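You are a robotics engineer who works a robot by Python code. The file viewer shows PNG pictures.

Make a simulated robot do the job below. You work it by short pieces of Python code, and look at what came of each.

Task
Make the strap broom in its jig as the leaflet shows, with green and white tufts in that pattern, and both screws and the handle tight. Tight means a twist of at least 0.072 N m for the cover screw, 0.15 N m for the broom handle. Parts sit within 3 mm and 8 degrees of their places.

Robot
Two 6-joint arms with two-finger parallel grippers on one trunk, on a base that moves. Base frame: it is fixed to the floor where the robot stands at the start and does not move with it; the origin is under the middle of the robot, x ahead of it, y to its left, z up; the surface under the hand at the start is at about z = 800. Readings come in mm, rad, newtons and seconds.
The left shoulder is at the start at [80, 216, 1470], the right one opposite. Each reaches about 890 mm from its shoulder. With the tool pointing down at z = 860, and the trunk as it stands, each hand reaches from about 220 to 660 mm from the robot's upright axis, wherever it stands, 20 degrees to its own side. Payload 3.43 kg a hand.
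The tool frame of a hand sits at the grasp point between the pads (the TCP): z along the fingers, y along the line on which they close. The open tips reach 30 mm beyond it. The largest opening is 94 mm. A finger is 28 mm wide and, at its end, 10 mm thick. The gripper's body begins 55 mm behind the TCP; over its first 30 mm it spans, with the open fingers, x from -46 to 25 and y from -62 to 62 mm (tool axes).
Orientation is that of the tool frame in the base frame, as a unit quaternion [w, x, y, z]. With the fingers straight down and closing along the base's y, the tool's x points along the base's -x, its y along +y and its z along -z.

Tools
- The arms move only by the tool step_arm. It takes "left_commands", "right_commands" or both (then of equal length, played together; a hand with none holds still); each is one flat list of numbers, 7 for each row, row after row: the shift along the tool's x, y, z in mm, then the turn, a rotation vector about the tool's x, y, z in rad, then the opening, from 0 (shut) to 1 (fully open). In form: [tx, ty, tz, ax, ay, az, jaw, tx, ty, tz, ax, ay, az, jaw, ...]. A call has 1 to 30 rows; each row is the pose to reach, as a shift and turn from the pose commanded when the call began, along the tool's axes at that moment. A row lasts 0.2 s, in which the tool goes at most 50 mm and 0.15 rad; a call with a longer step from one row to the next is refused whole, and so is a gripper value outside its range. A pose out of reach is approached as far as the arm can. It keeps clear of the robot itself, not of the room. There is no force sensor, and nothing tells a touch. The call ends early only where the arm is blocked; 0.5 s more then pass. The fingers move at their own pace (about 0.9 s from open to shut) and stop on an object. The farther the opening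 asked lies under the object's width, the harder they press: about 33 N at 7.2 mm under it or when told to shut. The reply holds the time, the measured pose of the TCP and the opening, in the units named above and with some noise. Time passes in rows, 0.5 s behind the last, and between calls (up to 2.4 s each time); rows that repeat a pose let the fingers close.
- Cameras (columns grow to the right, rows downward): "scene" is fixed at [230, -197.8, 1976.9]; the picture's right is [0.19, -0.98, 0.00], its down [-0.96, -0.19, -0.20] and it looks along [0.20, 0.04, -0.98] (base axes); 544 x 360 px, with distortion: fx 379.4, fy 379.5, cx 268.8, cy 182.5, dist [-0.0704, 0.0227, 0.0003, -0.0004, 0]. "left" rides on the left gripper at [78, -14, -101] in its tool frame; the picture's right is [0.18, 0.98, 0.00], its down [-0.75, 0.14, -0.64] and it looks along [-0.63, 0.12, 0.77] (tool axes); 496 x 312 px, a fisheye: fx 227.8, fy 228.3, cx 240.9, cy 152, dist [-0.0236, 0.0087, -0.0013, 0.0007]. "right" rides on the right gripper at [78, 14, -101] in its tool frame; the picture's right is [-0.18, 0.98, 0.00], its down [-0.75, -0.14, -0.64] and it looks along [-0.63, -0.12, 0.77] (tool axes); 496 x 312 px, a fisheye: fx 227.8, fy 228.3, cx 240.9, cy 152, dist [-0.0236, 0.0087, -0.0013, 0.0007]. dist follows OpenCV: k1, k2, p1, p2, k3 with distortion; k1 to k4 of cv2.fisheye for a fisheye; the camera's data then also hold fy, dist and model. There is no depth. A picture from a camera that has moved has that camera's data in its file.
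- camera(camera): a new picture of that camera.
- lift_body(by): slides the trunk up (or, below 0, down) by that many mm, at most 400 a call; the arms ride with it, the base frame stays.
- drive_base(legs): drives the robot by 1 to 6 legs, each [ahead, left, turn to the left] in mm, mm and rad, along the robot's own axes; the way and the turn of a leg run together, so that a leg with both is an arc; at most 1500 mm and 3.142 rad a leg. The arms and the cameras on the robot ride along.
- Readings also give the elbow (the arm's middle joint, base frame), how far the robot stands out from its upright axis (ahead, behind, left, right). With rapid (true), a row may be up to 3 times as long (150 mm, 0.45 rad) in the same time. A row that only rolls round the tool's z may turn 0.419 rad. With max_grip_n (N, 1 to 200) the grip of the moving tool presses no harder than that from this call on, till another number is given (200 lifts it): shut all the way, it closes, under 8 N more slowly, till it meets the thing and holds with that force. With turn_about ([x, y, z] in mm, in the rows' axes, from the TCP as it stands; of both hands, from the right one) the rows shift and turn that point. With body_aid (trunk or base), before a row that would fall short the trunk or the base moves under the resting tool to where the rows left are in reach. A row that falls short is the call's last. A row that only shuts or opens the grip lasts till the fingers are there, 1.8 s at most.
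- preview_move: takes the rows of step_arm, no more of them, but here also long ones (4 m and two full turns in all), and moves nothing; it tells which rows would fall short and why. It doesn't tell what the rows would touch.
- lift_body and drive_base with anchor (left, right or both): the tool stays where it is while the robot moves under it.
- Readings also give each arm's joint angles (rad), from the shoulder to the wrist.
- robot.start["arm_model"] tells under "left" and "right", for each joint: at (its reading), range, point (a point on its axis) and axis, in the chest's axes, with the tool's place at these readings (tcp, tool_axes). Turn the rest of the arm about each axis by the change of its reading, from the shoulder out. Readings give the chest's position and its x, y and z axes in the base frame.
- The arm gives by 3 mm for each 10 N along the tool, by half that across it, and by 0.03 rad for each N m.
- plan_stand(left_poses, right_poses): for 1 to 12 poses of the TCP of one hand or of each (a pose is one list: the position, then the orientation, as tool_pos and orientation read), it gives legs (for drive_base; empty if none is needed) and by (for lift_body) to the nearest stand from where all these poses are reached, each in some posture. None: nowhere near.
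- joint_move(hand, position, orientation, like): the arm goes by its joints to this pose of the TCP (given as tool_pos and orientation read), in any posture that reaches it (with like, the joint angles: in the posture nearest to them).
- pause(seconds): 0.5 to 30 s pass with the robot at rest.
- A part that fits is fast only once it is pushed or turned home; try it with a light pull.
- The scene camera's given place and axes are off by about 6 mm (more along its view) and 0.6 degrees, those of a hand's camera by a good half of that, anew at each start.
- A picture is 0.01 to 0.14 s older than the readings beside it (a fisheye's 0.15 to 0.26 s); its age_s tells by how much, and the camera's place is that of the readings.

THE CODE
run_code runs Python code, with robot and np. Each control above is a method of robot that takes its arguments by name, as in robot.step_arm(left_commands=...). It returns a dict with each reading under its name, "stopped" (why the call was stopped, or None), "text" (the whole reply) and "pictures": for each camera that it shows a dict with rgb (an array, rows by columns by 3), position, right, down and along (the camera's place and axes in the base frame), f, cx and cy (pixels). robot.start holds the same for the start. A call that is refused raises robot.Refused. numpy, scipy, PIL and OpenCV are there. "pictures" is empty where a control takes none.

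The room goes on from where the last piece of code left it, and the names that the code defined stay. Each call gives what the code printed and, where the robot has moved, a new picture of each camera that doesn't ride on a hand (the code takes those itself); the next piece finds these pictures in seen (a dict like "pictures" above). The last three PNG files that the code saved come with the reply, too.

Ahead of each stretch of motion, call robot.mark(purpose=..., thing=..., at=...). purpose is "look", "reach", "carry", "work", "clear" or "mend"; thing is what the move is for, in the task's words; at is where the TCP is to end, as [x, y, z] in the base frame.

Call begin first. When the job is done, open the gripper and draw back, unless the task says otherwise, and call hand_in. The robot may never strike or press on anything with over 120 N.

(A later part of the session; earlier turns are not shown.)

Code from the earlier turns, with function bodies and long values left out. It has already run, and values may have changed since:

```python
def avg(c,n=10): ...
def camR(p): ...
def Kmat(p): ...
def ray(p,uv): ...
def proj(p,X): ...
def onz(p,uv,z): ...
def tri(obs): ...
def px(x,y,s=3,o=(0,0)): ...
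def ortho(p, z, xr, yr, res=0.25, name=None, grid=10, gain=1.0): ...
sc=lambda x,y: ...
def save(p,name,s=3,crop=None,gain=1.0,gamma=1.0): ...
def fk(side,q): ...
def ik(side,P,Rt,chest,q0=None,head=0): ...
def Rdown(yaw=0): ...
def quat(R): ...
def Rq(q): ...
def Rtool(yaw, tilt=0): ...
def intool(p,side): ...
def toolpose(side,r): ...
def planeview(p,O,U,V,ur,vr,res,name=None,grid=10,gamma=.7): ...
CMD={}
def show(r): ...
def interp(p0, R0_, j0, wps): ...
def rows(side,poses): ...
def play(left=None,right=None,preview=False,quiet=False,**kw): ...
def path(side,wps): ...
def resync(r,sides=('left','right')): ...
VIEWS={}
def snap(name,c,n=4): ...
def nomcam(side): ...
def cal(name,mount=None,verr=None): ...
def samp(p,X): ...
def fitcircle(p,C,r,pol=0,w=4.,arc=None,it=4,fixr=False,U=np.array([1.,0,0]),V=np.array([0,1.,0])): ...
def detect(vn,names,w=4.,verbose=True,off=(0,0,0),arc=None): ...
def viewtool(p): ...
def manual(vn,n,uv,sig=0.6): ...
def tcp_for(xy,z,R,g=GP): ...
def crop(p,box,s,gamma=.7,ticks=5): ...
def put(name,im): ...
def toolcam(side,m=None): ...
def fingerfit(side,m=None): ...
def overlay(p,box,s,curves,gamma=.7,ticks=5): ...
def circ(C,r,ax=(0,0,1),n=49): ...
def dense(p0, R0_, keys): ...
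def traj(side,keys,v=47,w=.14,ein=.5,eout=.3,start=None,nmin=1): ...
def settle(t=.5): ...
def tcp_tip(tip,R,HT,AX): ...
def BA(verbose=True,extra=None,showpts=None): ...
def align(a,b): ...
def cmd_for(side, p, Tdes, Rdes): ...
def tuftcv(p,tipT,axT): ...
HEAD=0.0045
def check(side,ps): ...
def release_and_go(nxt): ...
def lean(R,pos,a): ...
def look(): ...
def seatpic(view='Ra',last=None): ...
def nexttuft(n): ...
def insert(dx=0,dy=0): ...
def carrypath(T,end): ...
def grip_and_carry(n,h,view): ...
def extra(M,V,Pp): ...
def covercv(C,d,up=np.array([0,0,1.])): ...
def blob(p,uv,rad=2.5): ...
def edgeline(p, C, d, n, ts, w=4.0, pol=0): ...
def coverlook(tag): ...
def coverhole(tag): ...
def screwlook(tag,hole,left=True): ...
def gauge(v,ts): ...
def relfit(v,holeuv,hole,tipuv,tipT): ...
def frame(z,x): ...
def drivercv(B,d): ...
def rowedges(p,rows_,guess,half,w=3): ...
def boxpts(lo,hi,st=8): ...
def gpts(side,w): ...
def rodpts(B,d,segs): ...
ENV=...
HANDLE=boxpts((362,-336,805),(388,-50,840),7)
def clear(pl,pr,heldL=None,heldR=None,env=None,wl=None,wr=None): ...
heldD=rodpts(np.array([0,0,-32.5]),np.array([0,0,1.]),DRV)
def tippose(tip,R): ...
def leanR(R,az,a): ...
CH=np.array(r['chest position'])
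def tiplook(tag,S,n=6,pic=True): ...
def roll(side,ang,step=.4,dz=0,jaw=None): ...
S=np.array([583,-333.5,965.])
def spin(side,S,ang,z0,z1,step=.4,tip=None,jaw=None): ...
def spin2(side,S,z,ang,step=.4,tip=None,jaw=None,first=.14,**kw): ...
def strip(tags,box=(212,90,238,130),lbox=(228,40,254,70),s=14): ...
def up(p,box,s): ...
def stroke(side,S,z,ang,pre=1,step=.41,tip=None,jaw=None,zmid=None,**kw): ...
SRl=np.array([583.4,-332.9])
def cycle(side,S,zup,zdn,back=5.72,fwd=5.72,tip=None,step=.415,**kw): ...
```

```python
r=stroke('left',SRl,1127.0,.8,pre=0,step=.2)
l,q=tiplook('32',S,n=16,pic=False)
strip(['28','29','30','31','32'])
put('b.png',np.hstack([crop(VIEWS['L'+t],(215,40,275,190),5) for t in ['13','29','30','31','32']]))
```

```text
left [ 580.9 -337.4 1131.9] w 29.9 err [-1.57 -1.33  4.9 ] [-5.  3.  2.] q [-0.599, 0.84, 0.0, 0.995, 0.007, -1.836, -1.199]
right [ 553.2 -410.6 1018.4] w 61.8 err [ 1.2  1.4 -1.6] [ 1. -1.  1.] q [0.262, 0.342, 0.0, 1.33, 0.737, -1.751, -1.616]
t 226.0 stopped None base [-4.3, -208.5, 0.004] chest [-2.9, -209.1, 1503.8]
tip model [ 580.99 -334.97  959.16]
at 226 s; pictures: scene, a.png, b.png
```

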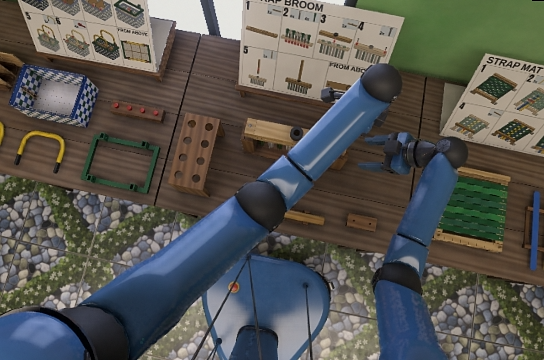

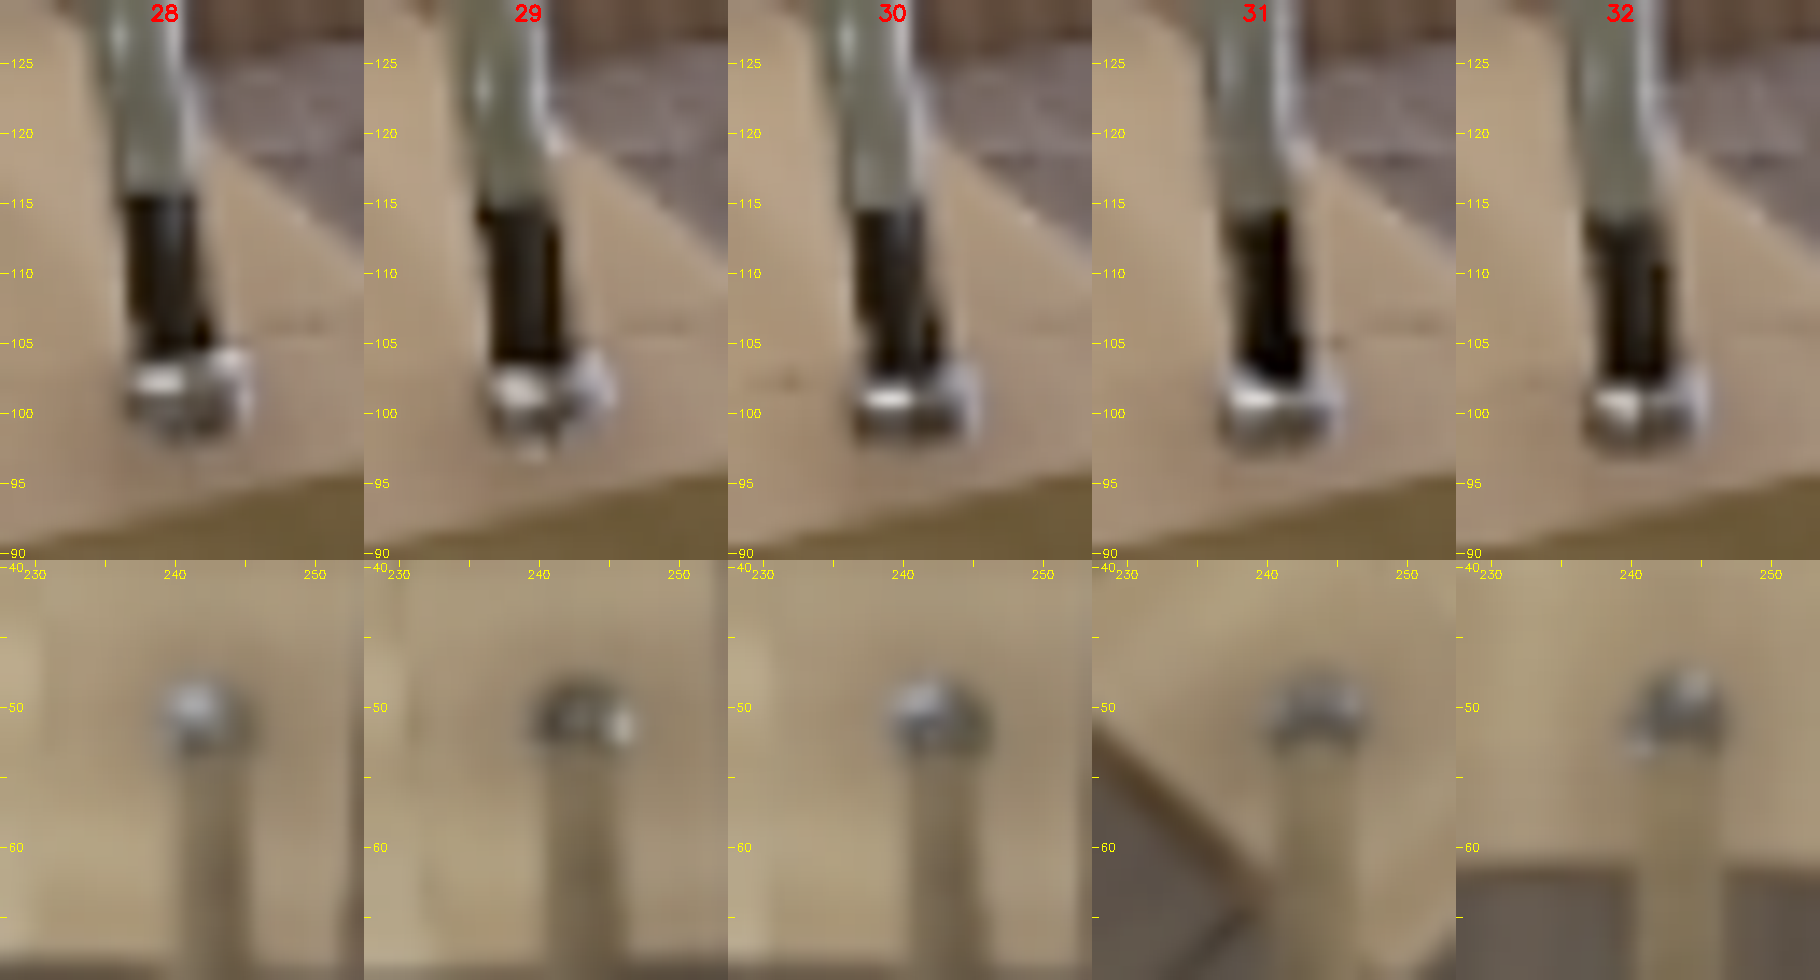

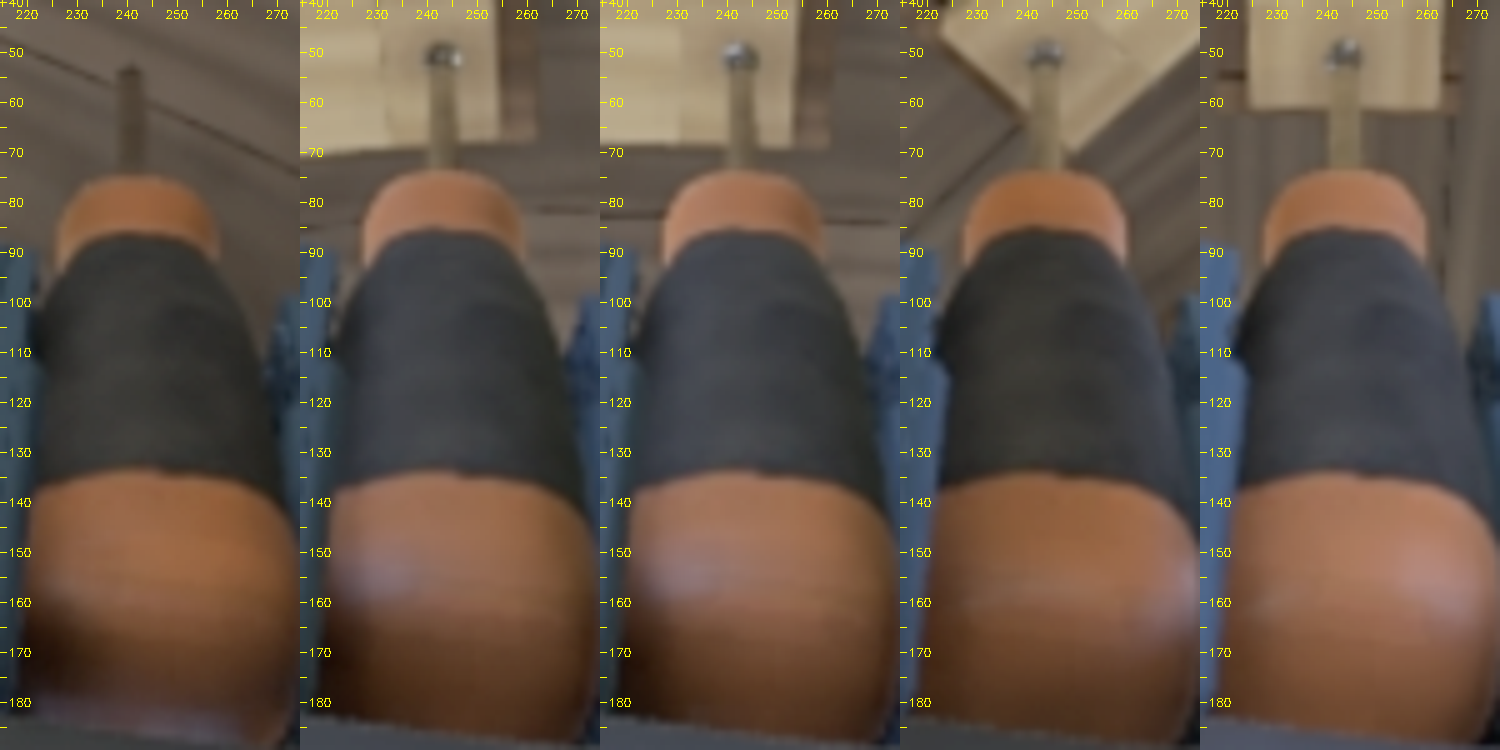

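```python
r=stroke('left',SRl,1127.0,1.62,pre=0,step=.28)
l,q=tiplook('33',S,n=16,pic=False)
strip(['29','30','31','32','33'])
put('b.png',np.hstack([crop(VIEWS['L'+t],(215,40,275,190),5,gamma=.5) for t in ['29','30','31','32','33']]))
```

```text
left [ 579.5 -331.8 1133.1] w 29.9 err [-0.78  0.01  6.1 ] [-4. -1.  9.] q [-0.595, 0.82, 0.0, 1.033, 0.003, -1.852, -2.813]
right [ 553.6 -410.7 1018.1] w 61.8 err [ 1.6  1.3 -1.9] [ 1. -1. -0.] q [0.262, 0.342, 0.0, 1.33, 0.737, -1.751, -1.616]
t 227.5 stopped None base [-4.2, -208.6, 0.004] chest [-2.4, -209.3, 1503.7]
tip model [ 582.56 -333.04  960.22]
at 228 s; pictures: scene, a.png, b.png
```

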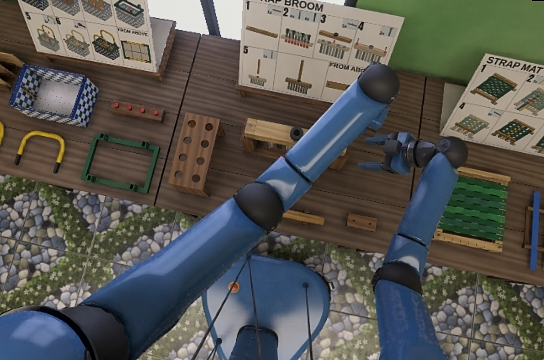

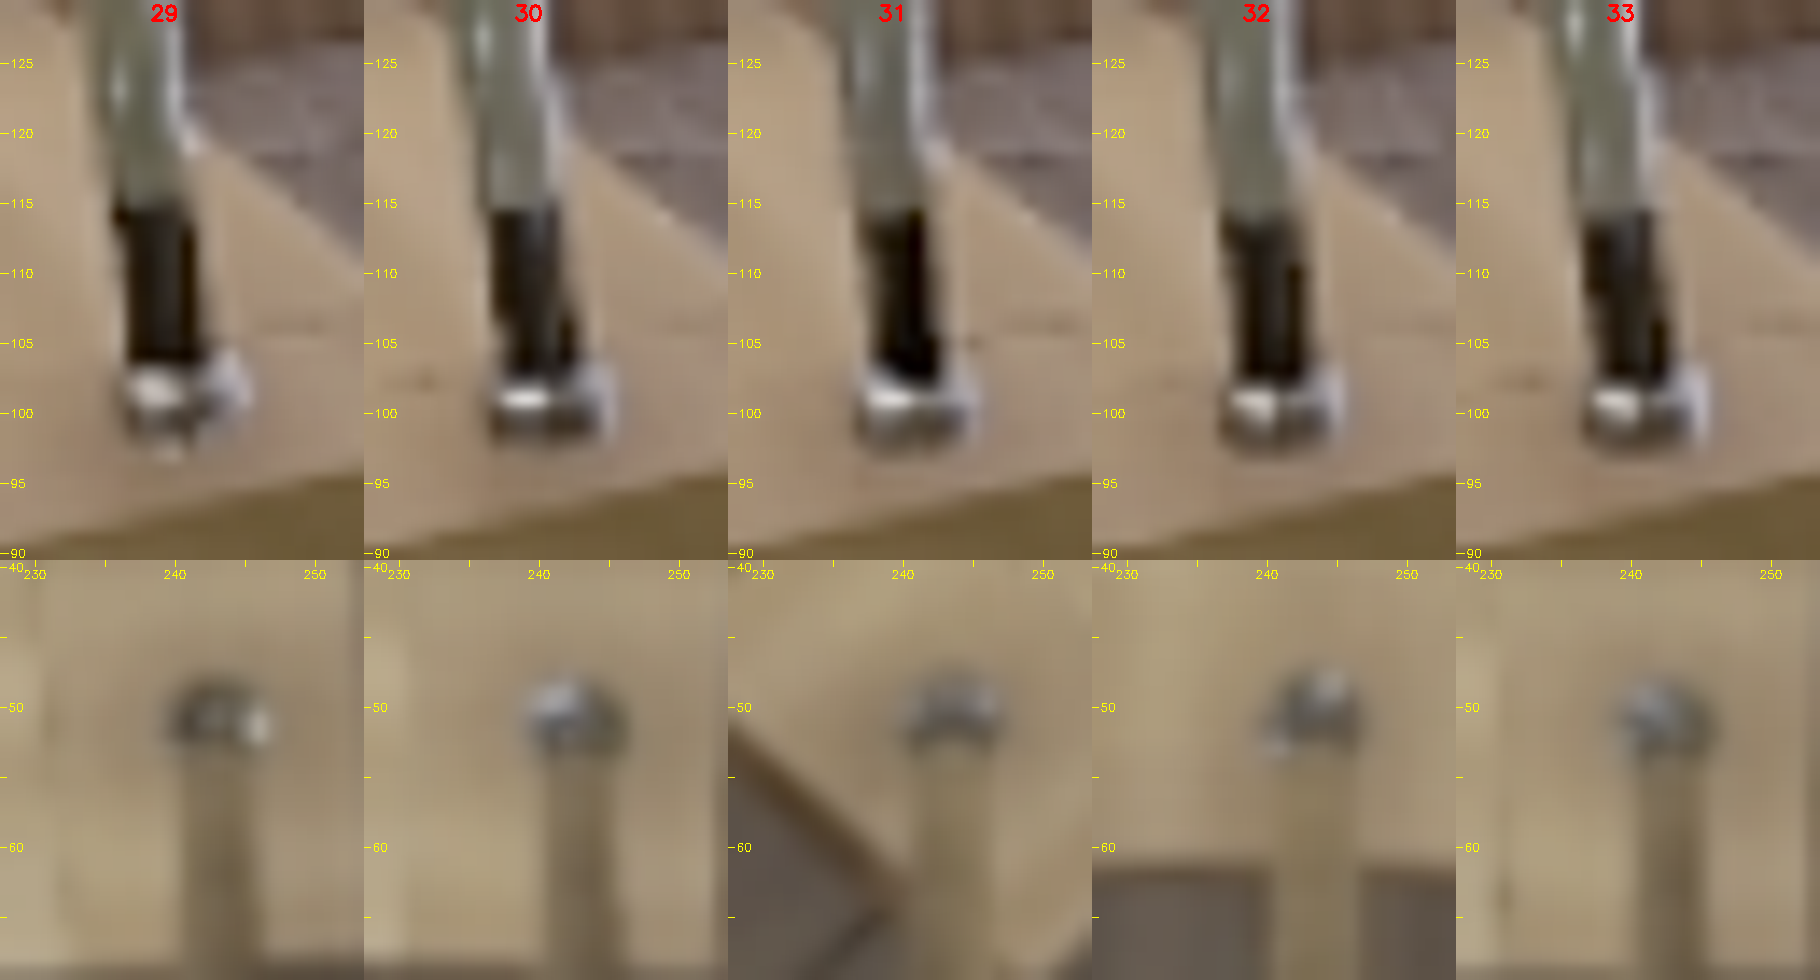

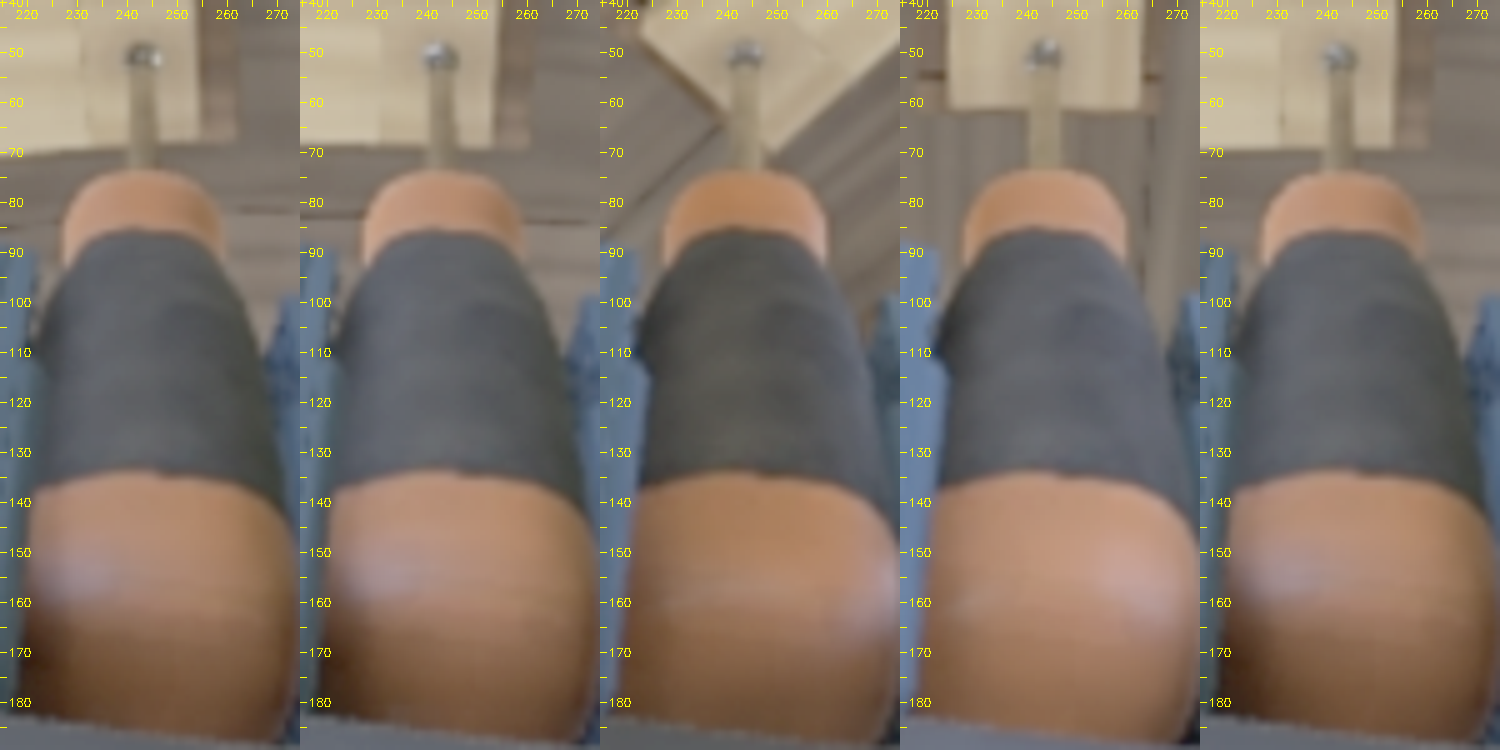

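```python
r=cycle('left',SRl,1137.0,1125.3,back=2.4,fwd=2.36,step=.35)
l,q=tiplook('34',S,n=16,pic=False)
strip(['30','31','32','33','34'])
put('b.png',np.hstack([up(VIEWS['R'+t],(216,94,234,118),20) for t in ['30','31','32','33','34']]))
```

```text
left [ 579.2 -332.8 1132.3] w 29.9 err [-1.04 -0.86  7.  ] [-0. -4.  9.] q [-0.597, 0.824, 0.0, 1.023, -0.002, -1.845, -2.773]
right [ 551.4 -409.7 1019.8] w 61.8 err [-0.6  2.3 -0.2] [ 1. -1.  1.] q [0.262, 0.342, 0.0, 1.33, 0.737, -1.751, -1.616]
t 231.3 stopped None base [-4.3, -208.6, 0.004] chest [-5.2, -208.9, 1503.5]
tip model [ 582.96 -333.48  959.56]
at 231 s; pictures: scene, a.png, b.png
```

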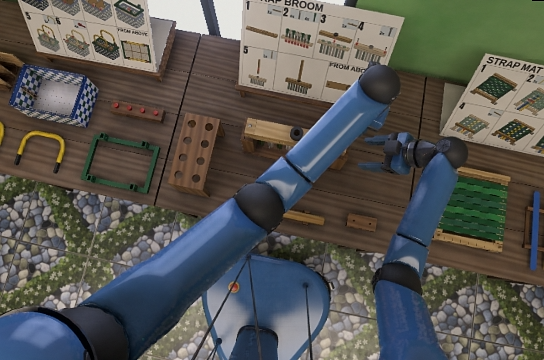

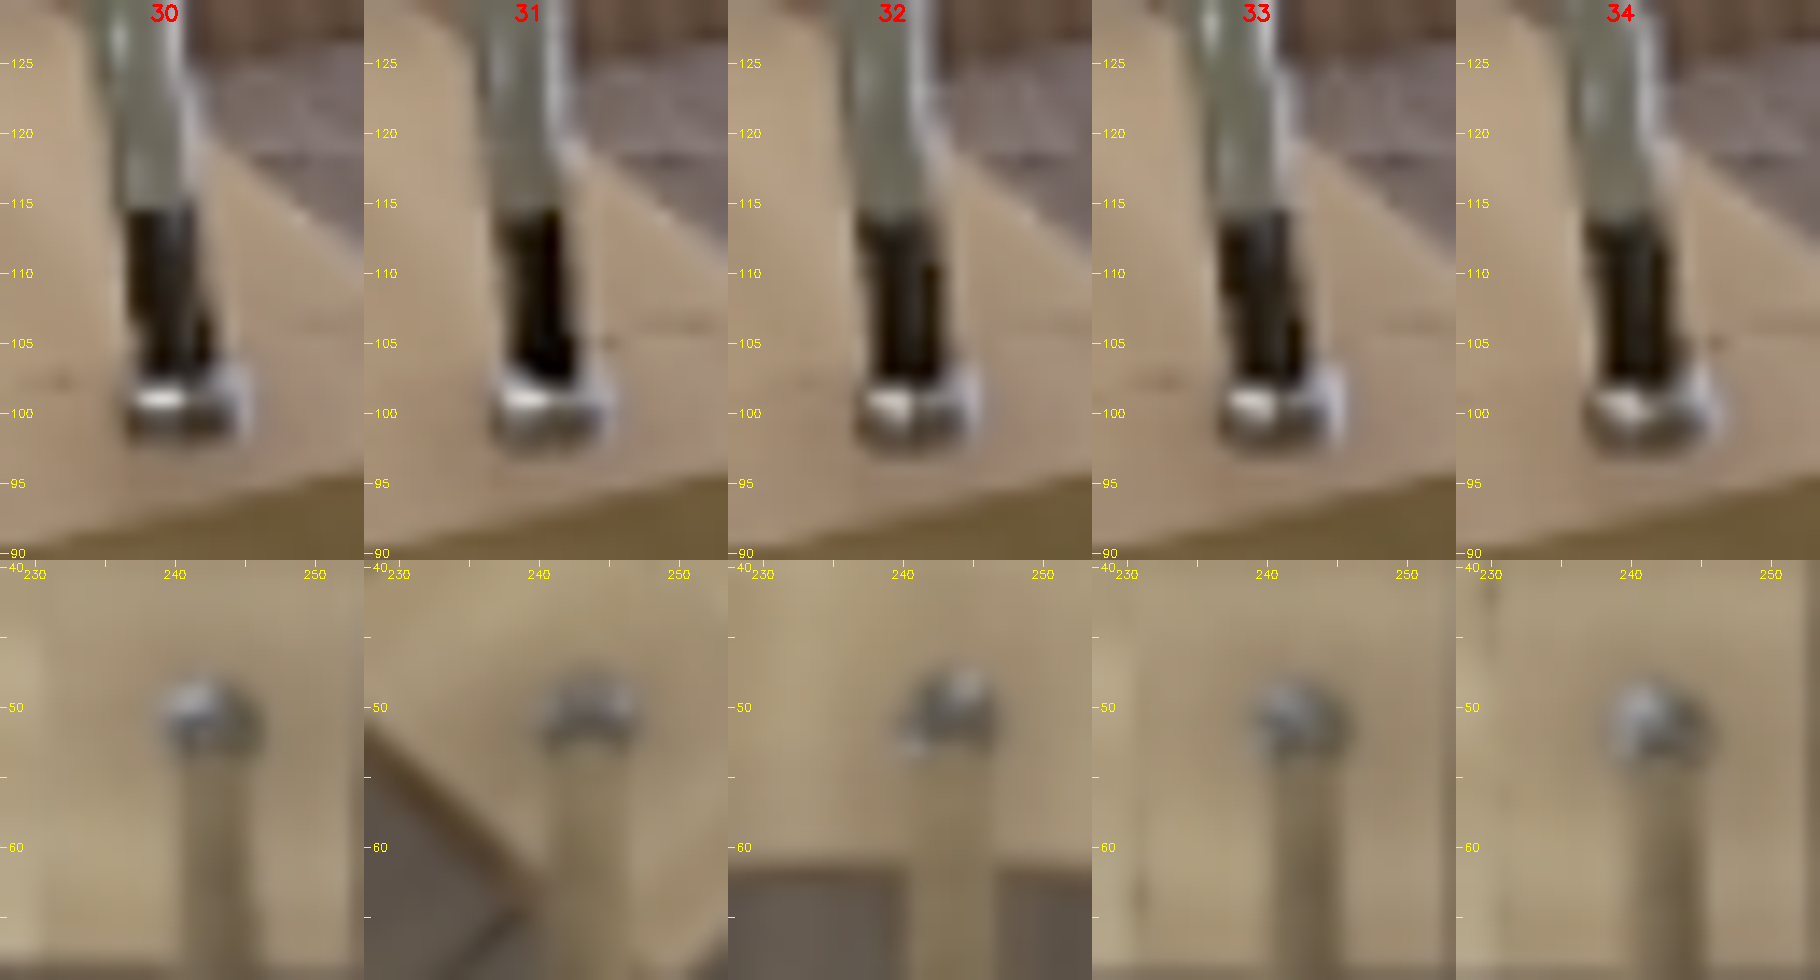

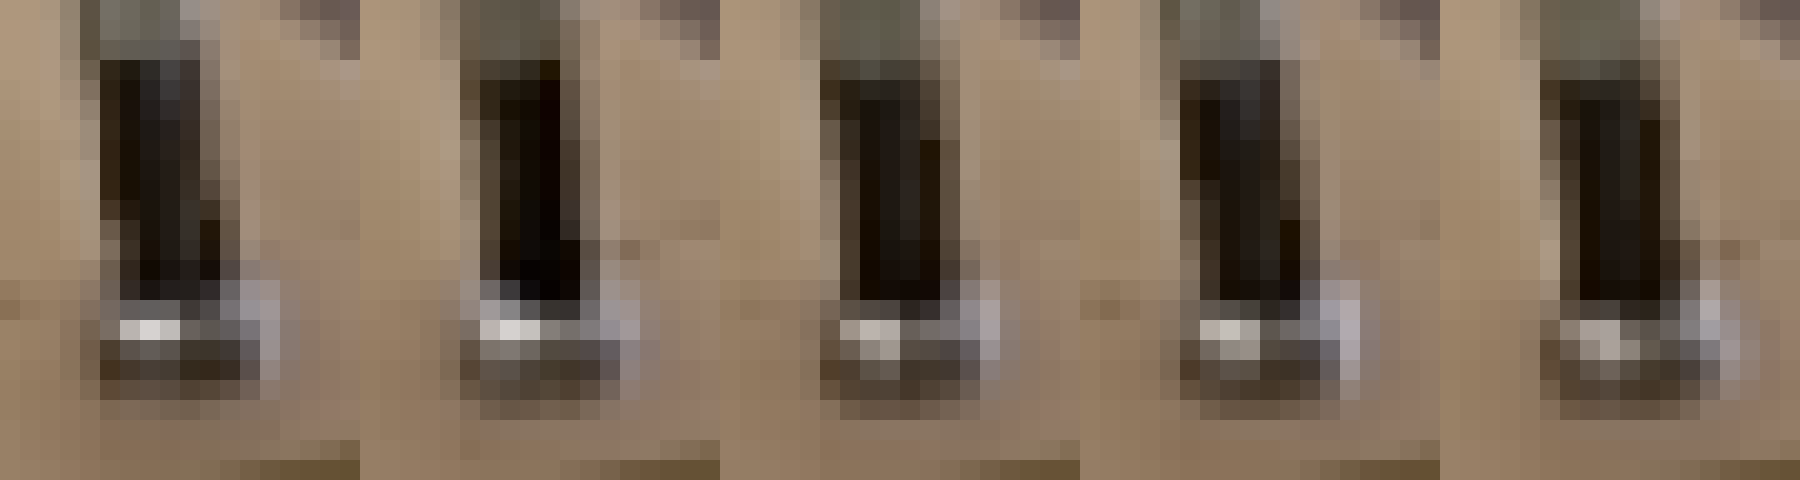

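```python
print(CH,HEAD,ENV, type(heldD), np.shape(heldD), np.shape(HANDLE))
```

```text
[  -2.6 -209.7 1503.8] 0.0045 [[ 559.   -347.    915.  ]
 [ 559.   -347.    921.  ]
 [ 559.   -347.    927.  ]
 ...
 [ 417.   -405.    802.33]
 [ 417.   -405.    808.67]
 [ 417.   -405.    815.  ]] <class 'numpy.ndarray'> (324, 3) (1260, 3)
at 231 s; pictures: none, as the robot has not moved
```

```python
D=np.radians
SL_=np.array([583.2,-69.05,965.])
CH0=CH.copy(); CH=CH0+[-100,0,0]
T0=CMD['left'][0].copy(); T0[2]=1146; T0=T0+[-100,0,0]; R0l=CMD['left'][1]
yaw0=np.arctan2(-R0l[1,0],-R0l[0,0]); print(yaw0)
yaw0-=2*np.pi*(yaw0>0)
yaw1=2.72
SLl=np.array([583.2+.3,-69.05+.5])
Tend=tippose([*SLl,972.],Rdown(yaw1))
n=16
def ease(n,e0=.5,e1=.3):
    w=np.ones(n); w[0]=e0; w[-1]=e1; w[-2]=.75; return np.cumsum(w)/w.sum()
PL=[]
for k,f in enumerate(ease(n)):
    g=min(1,(k+1)/15); 
    p=T0+(Tend-T0)*f+np.sin(np.pi*f)*np.array([10,-4,9.])
    PL.append((p,Rdown(yaw0+(yaw1-yaw0)*g),.1))
check('left',PL)
for Tv,Rv in [((509.7,-110.6,1020),Rtool(D(45),D(42))),((505,-150,1020),Rtool(D(45),D(50))),((520,-128,1020),Rtool(D(58),D(42)))]:
    PR=traj('right',[(np.array(Tv,float),Rv,.66)],start=(CMD['right'][0]+[-100,0,0],CMD['right'][1]),nmin=n)
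    check('right',PR); clear(PL,PR,heldL=heldD,wl=30,wr=62)
    sw=[(tippose([*SLl,959.],Rdown(y)),Rdown(y),.1) for y in np.linspace(-3.1,3.1,13)]
    clear(sw,[PR[-1]],heldL=heldD,wl=30,wr=62)
    c,Rc=nomcam('right'); C=np.array(Tv)+Rv@c; v=(Rv@Rc).T@(SL_-C); print('cam',C,'dist',np.linalg.norm(v),'tool pos of screw',Rv.T@(SL_-np.array(Tv)))
print(CMD['right'][1].T@(S-CMD['right'][0]))
CH=CH0
```

```text
2.9077182323790196
rows 16 margins [1.29 1.32 1.   2.86 0.09 0.15] err 0.0 q end [-0.13  0.84  0.    1.03 -0.   -1.87  2.84]
rows 16 margins [1.41 1.4  1.1  2.12 0.28 1.42] err 0.0 q end [-0.46  0.37  0.    1.29  0.26 -0.97 -0.39]
hands / left-env / right-env / table
 [[ 51  49  48  46  46  46  46  46  46  47  48  48  49  50  50  50]
 [ 74  66  58  51  44  38  28  21  15  20  23  22  20  15   9   8]
 [ 84  73  64  60  56  53  50  48  42  36  33  30  30  35  34  33]
 [179 181 183 184 185 186 187 187 186 186 184 183 181 179 178 177]]
hands / left-env / right-env / table
 [[ 49  48  47  48  49  51  53  54  54  54  52  51  49]
 [  1   1   1   1   1   1   1   1   1   1   1   1   1]
 [ 33  33  33  33  33  33  33  33  33  33  33  33  33]
 [164 164 164 164 164 164 164 164 164 164 164 164 164]]
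cam [ 411.03 -189.48 1042.87] dist 224.07513595129438 tool pos of screw [-23.65 -22.59  95.31]
rows 16 margins [1.5  1.36 1.08 2.11 0.28 1.42] err 0.0 q end [-0.37  0.26  0.    1.4   0.41 -0.87 -0.55]
hands / left-env / right-env / table
 [[ 52  53  54  56  58  60  62  65  68  71  74  77  80  83  83  82]
 [ 74  66  58  51  44  38  28  21  15  20  23  22  20  15   9   8]
 [ 84  75  67  60  57  54  52  49  47  44  37  32  30  27  26  28]
 [179 181 183 184 185 186 187 187 186 186 184 183 181 179 178 177]]
hands / left-env / right-env / table
 [[ 82  81  82  83  84  85  87  88  87  86  84  83  82]
 [  1   1   1   1   1   1   1   1   1   1   1   1   1]
 [ 28  28  28  28  28  28  28  28  28  28  28  28  28]
 [164 164 164 164 164 164 164 164 164 164 164 164 164]]
cam [ 404.94 -230.26 1025.17] dist 247.76375575955183 tool pos of screw [-30.2    1.94 121.56]
rows 16 margins [1.5  1.45 1.17 2.12 0.27 1.42] err 0.0 q end [-0.36  0.43  0.    1.21  0.48 -1.06 -0.76]
hands / left-env / right-env / table
 [[ 51  50  49  48  48  48  48  49  49  50  50  51  52  53  53  53]
 [ 74  66  58  51  44  38  28  21  15  20  23  22  20  15   9   8]
 [ 84  73  63  57  54  50  46  43  40  31  25  21  17  25  30  30]
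 [179 181 183 184 185 186 187 187 186 186 184 183 181 179 178 177]]
hands / left-env / right-env / table
 [[ 52  50  50  50  51  52  54  55  56  56  55  54  52]
 [  1   1   1   1   1   1   1   1   1   1   1   1   1]
 [ 30  30  30  30  30  30  30  30  30  30  30  30  30]
 [164 164 164 164 164 164 164 164 164 164 164 164 164]]
cam [ 441.6  -227.05 1042.87] dist 226.00621110451058 tool pos of screw [-25.24 -22.36  96.73]
[-23.62 -22.62  95.28]
at 231 s; pictures: none, as the robot has not moved
```

```python
T,R=CMD['left']
robot.mark(purpose='clear',thing='right cover screw',at=[float(T[0]),float(T[1]),1146.])
r=play(left=[(np.array([T[0],T[1],1138.]),R,.1),(np.array([T[0],T[1],1146.]),R,.1)])
l,q=tiplook('35',S,n=16,pic=False)
strip(['14','26','33','34','35'])
```

```text
left [ 580.  -330.8 1144.6] w 29.9 err [-0.24  1.14 -1.4 ] [1. 6. 5.] q [-0.593, 0.831, 0.0, 1.051, 0.005, -1.887, -2.782]
right [ 552.9 -408.8 1019. ] w 61.8 err [ 0.9  3.2 -1. ] [0. 0. 2.] q [0.262, 0.342, 0.0, 1.332, 0.737, -1.751, -1.614]
t 232.1 stopped None base [-4.3, -208.6, 0.004] chest [-2.6, -209.3, 1503.9]
tip model [ 581.83 -331.03  971.88]
at 233 s; pictures: scene, a.png
```

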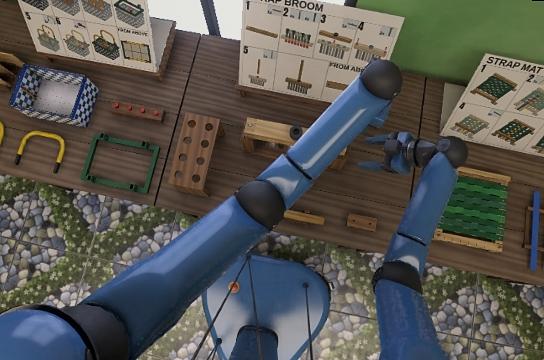

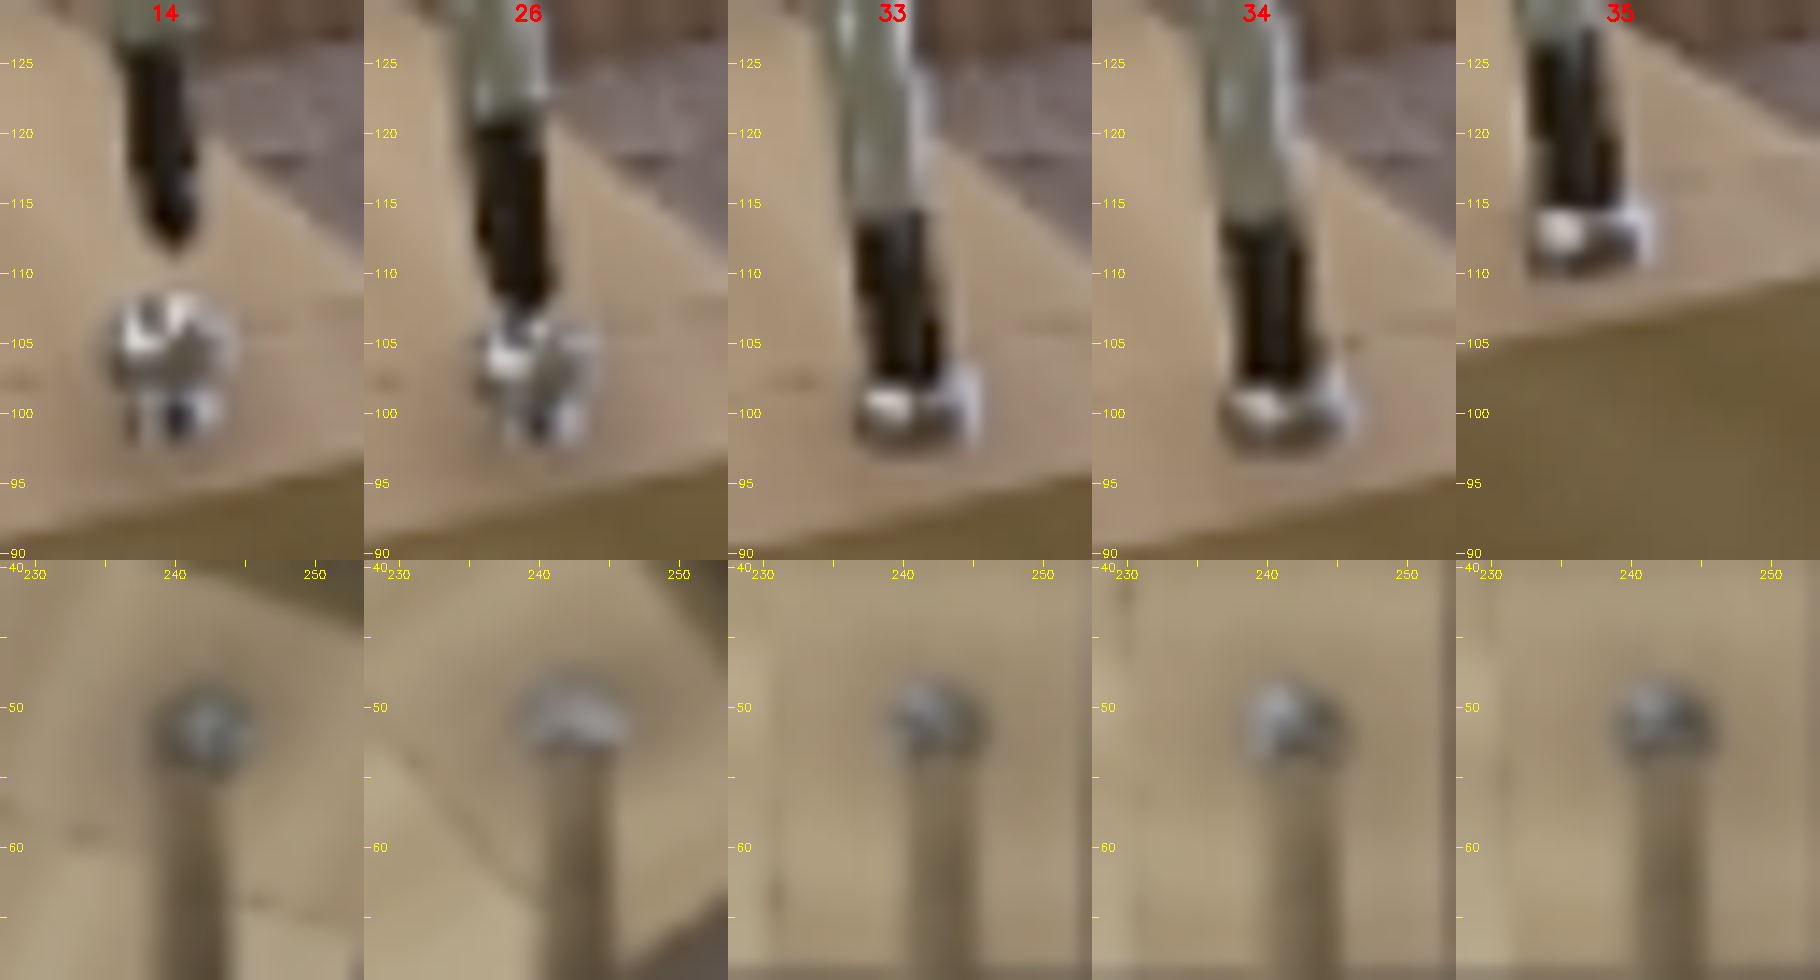

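```python
put('a.png',np.hstack([crop(VIEWS['R'+t],(170,20,310,180),6,ticks=0)[::-1,::-1] for t in ['33','35']]))
put('b.png',np.hstack([crop(VIEWS['L'+t],(60,0,400,130),2.7,ticks=0) for t in ['33','35']]))
```

```text
at 233 s; pictures: a.png, b.png
```

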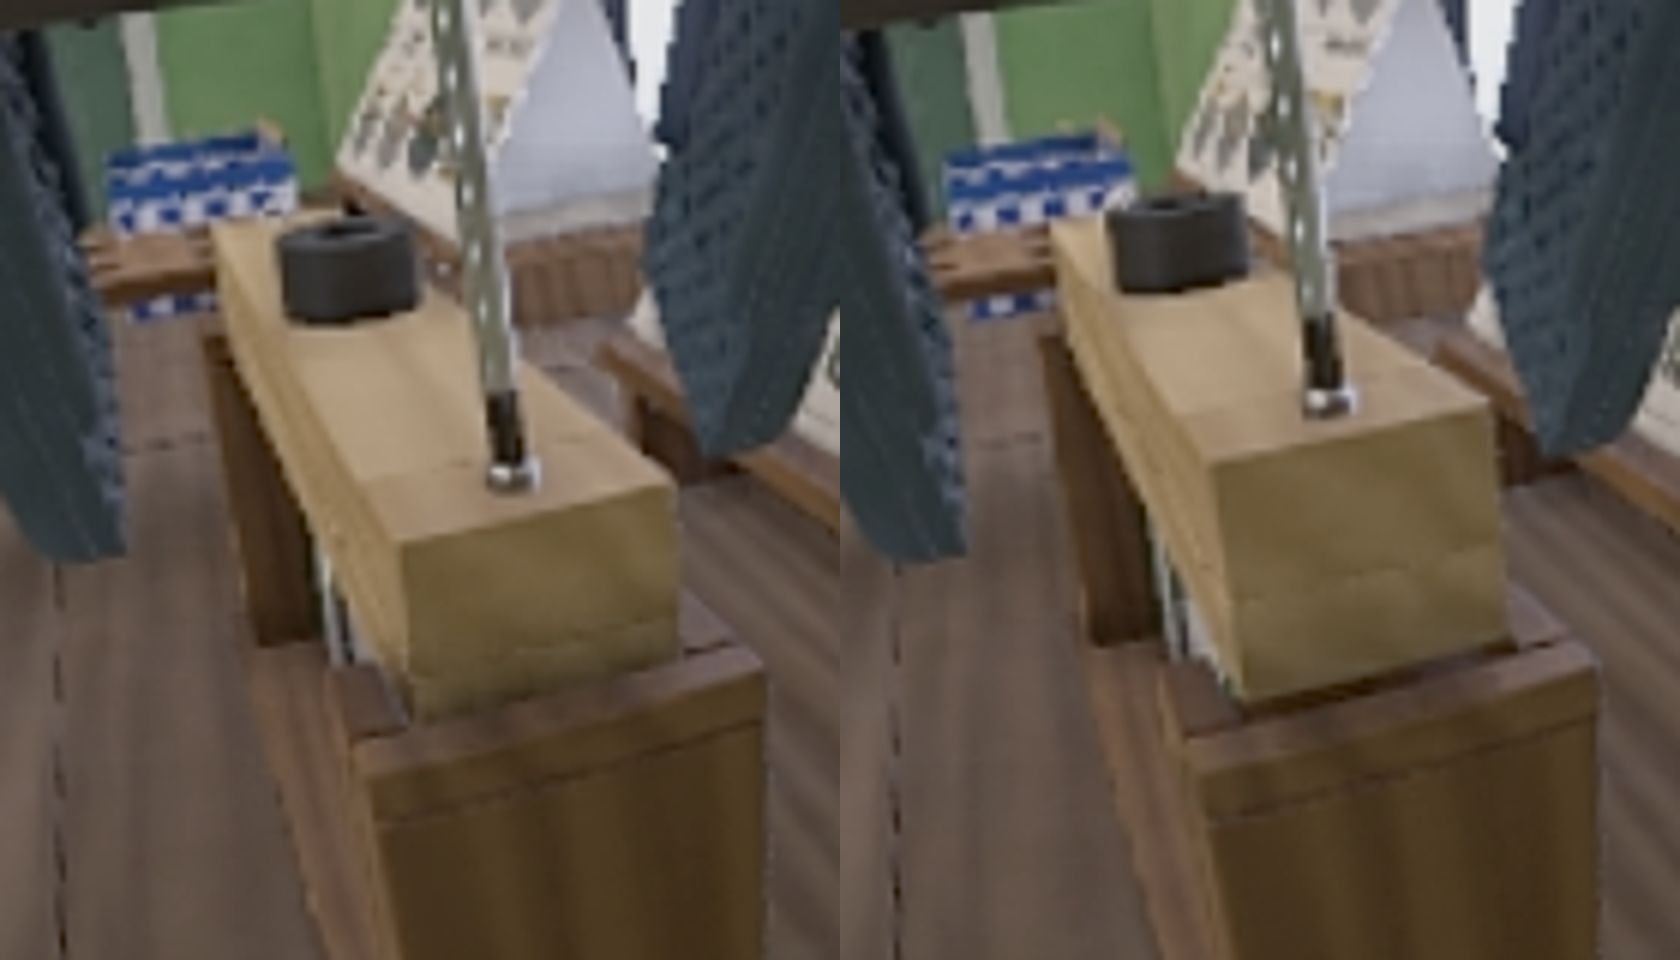

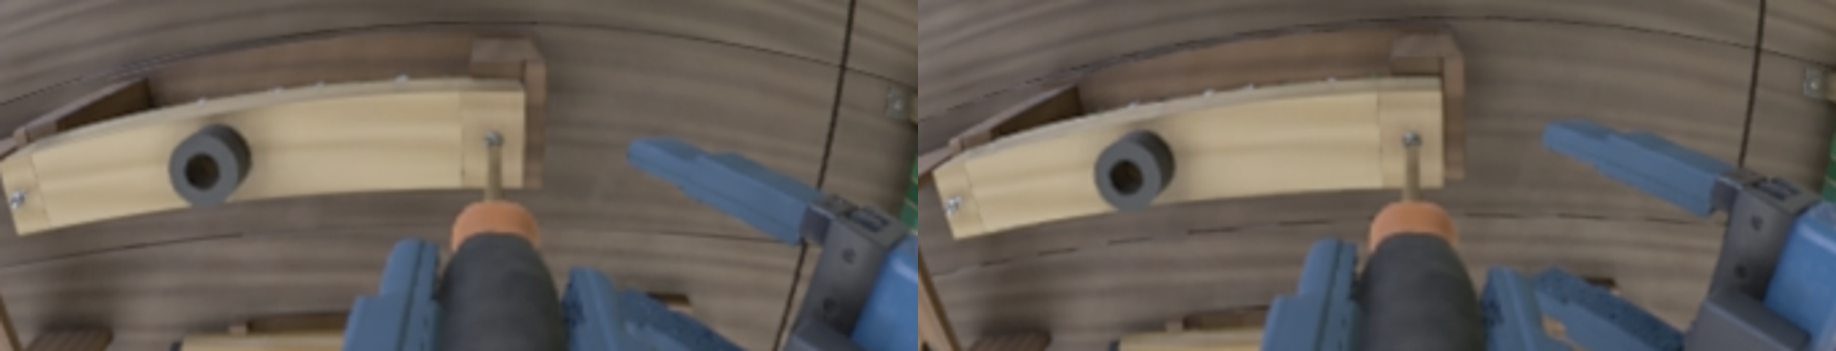

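```python
T,R=CMD['left']
robot.mark(purpose='mend',thing='broom bar back into its jig',at=[float(T[0]+1.2),float(T[1]),1132.])
r=play(left=[(T+[1.4,0,-1],R,.1),(T+[1.4,0,-3.5],R,.1),(T+[1.2,0,-6],R,.1),(T+[1.2,0,-7.5],R,.1)])
l,q=tiplook('36',S,n=10,pic=False)
put('a.png',np.hstack([crop(VIEWS['R'+t],(185,40,285,150),6,ticks=0)[::-1,::-1] for t in ['33','35','36']]))
```

```text
left [ 580.8 -331.5 1141.2] w 29.9 err [-0.64  0.44  2.7 ] [0. 2. 5.] q [-0.595, 0.834, 0.0, 1.035, 0.002, -1.874, -2.779]
right [ 552.4 -408.8 1018.9] w 61.8 err [ 0.4  3.2 -1.1] [ 1. -1. -0.] q [0.262, 0.342, 0.0, 1.33, 0.737, -1.751, -1.616]
t 233.8 stopped None base [-4.3, -208.6, 0.004] chest [-3.9, -209.6, 1504.8]
tip model [ 583.2  -332.18  968.59]
at 234 s; pictures: scene, a.png
```

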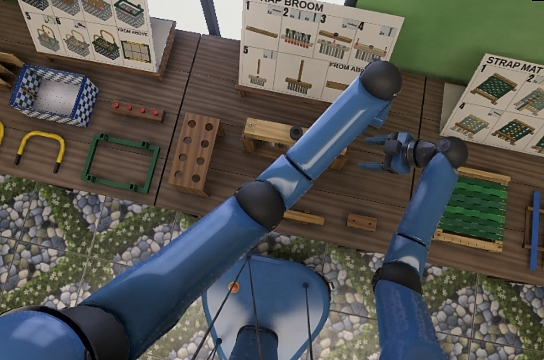

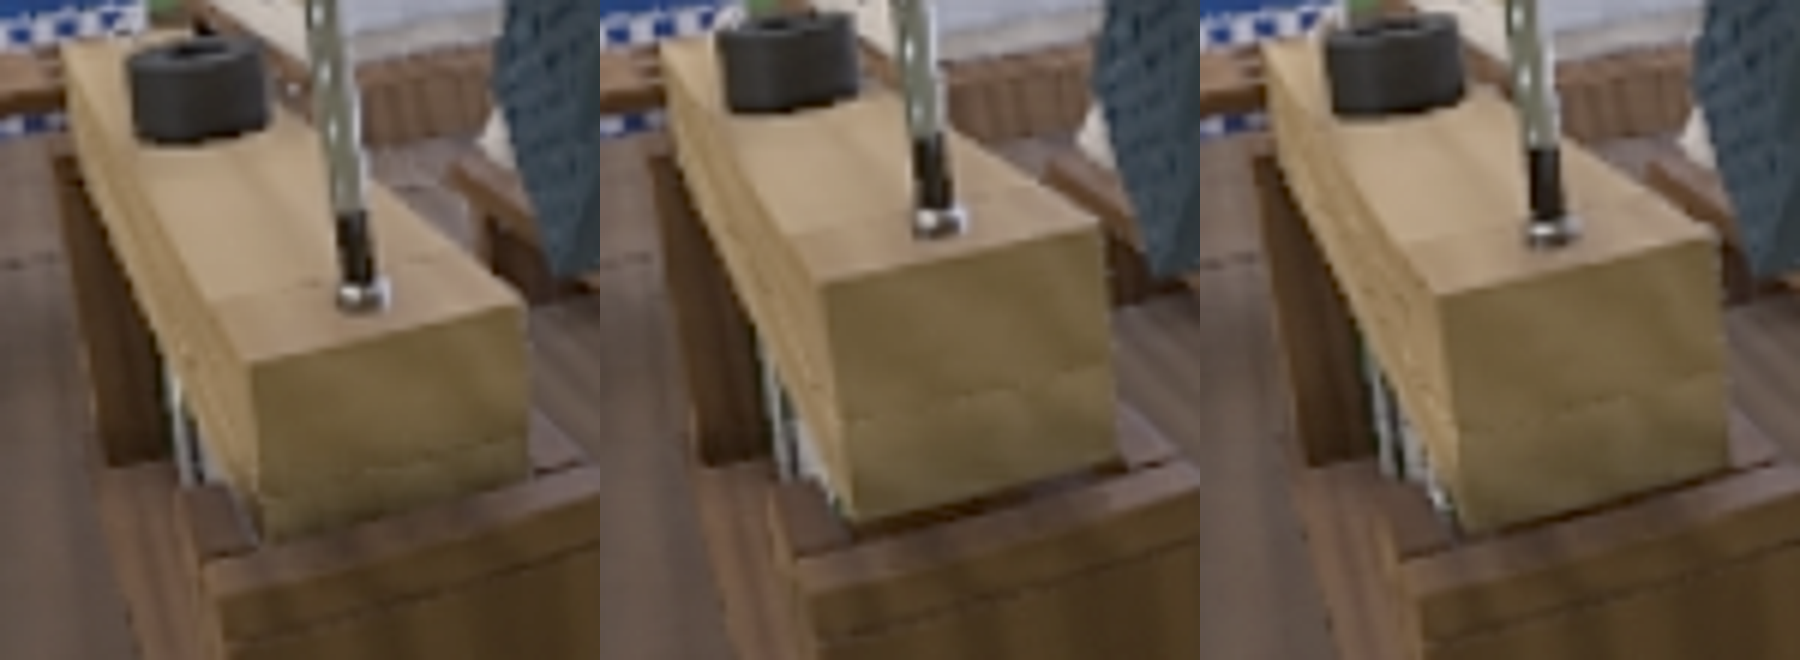

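```python
snap('R36','right',24); snap('L36','left',24)
put('a.png',np.vstack([crop(VIEWS['R'+t],(175,45,265,85),16,gamma=.55,ticks=0)[::-1,::-1] for t in ['33','36']]))
put('b.png',np.hstack([crop(VIEWS['L'+t],(220,8,275,80),14,gamma=.6) for t in ['33','36']]))
```

```text
at 234 s; pictures: a.png, b.png
```

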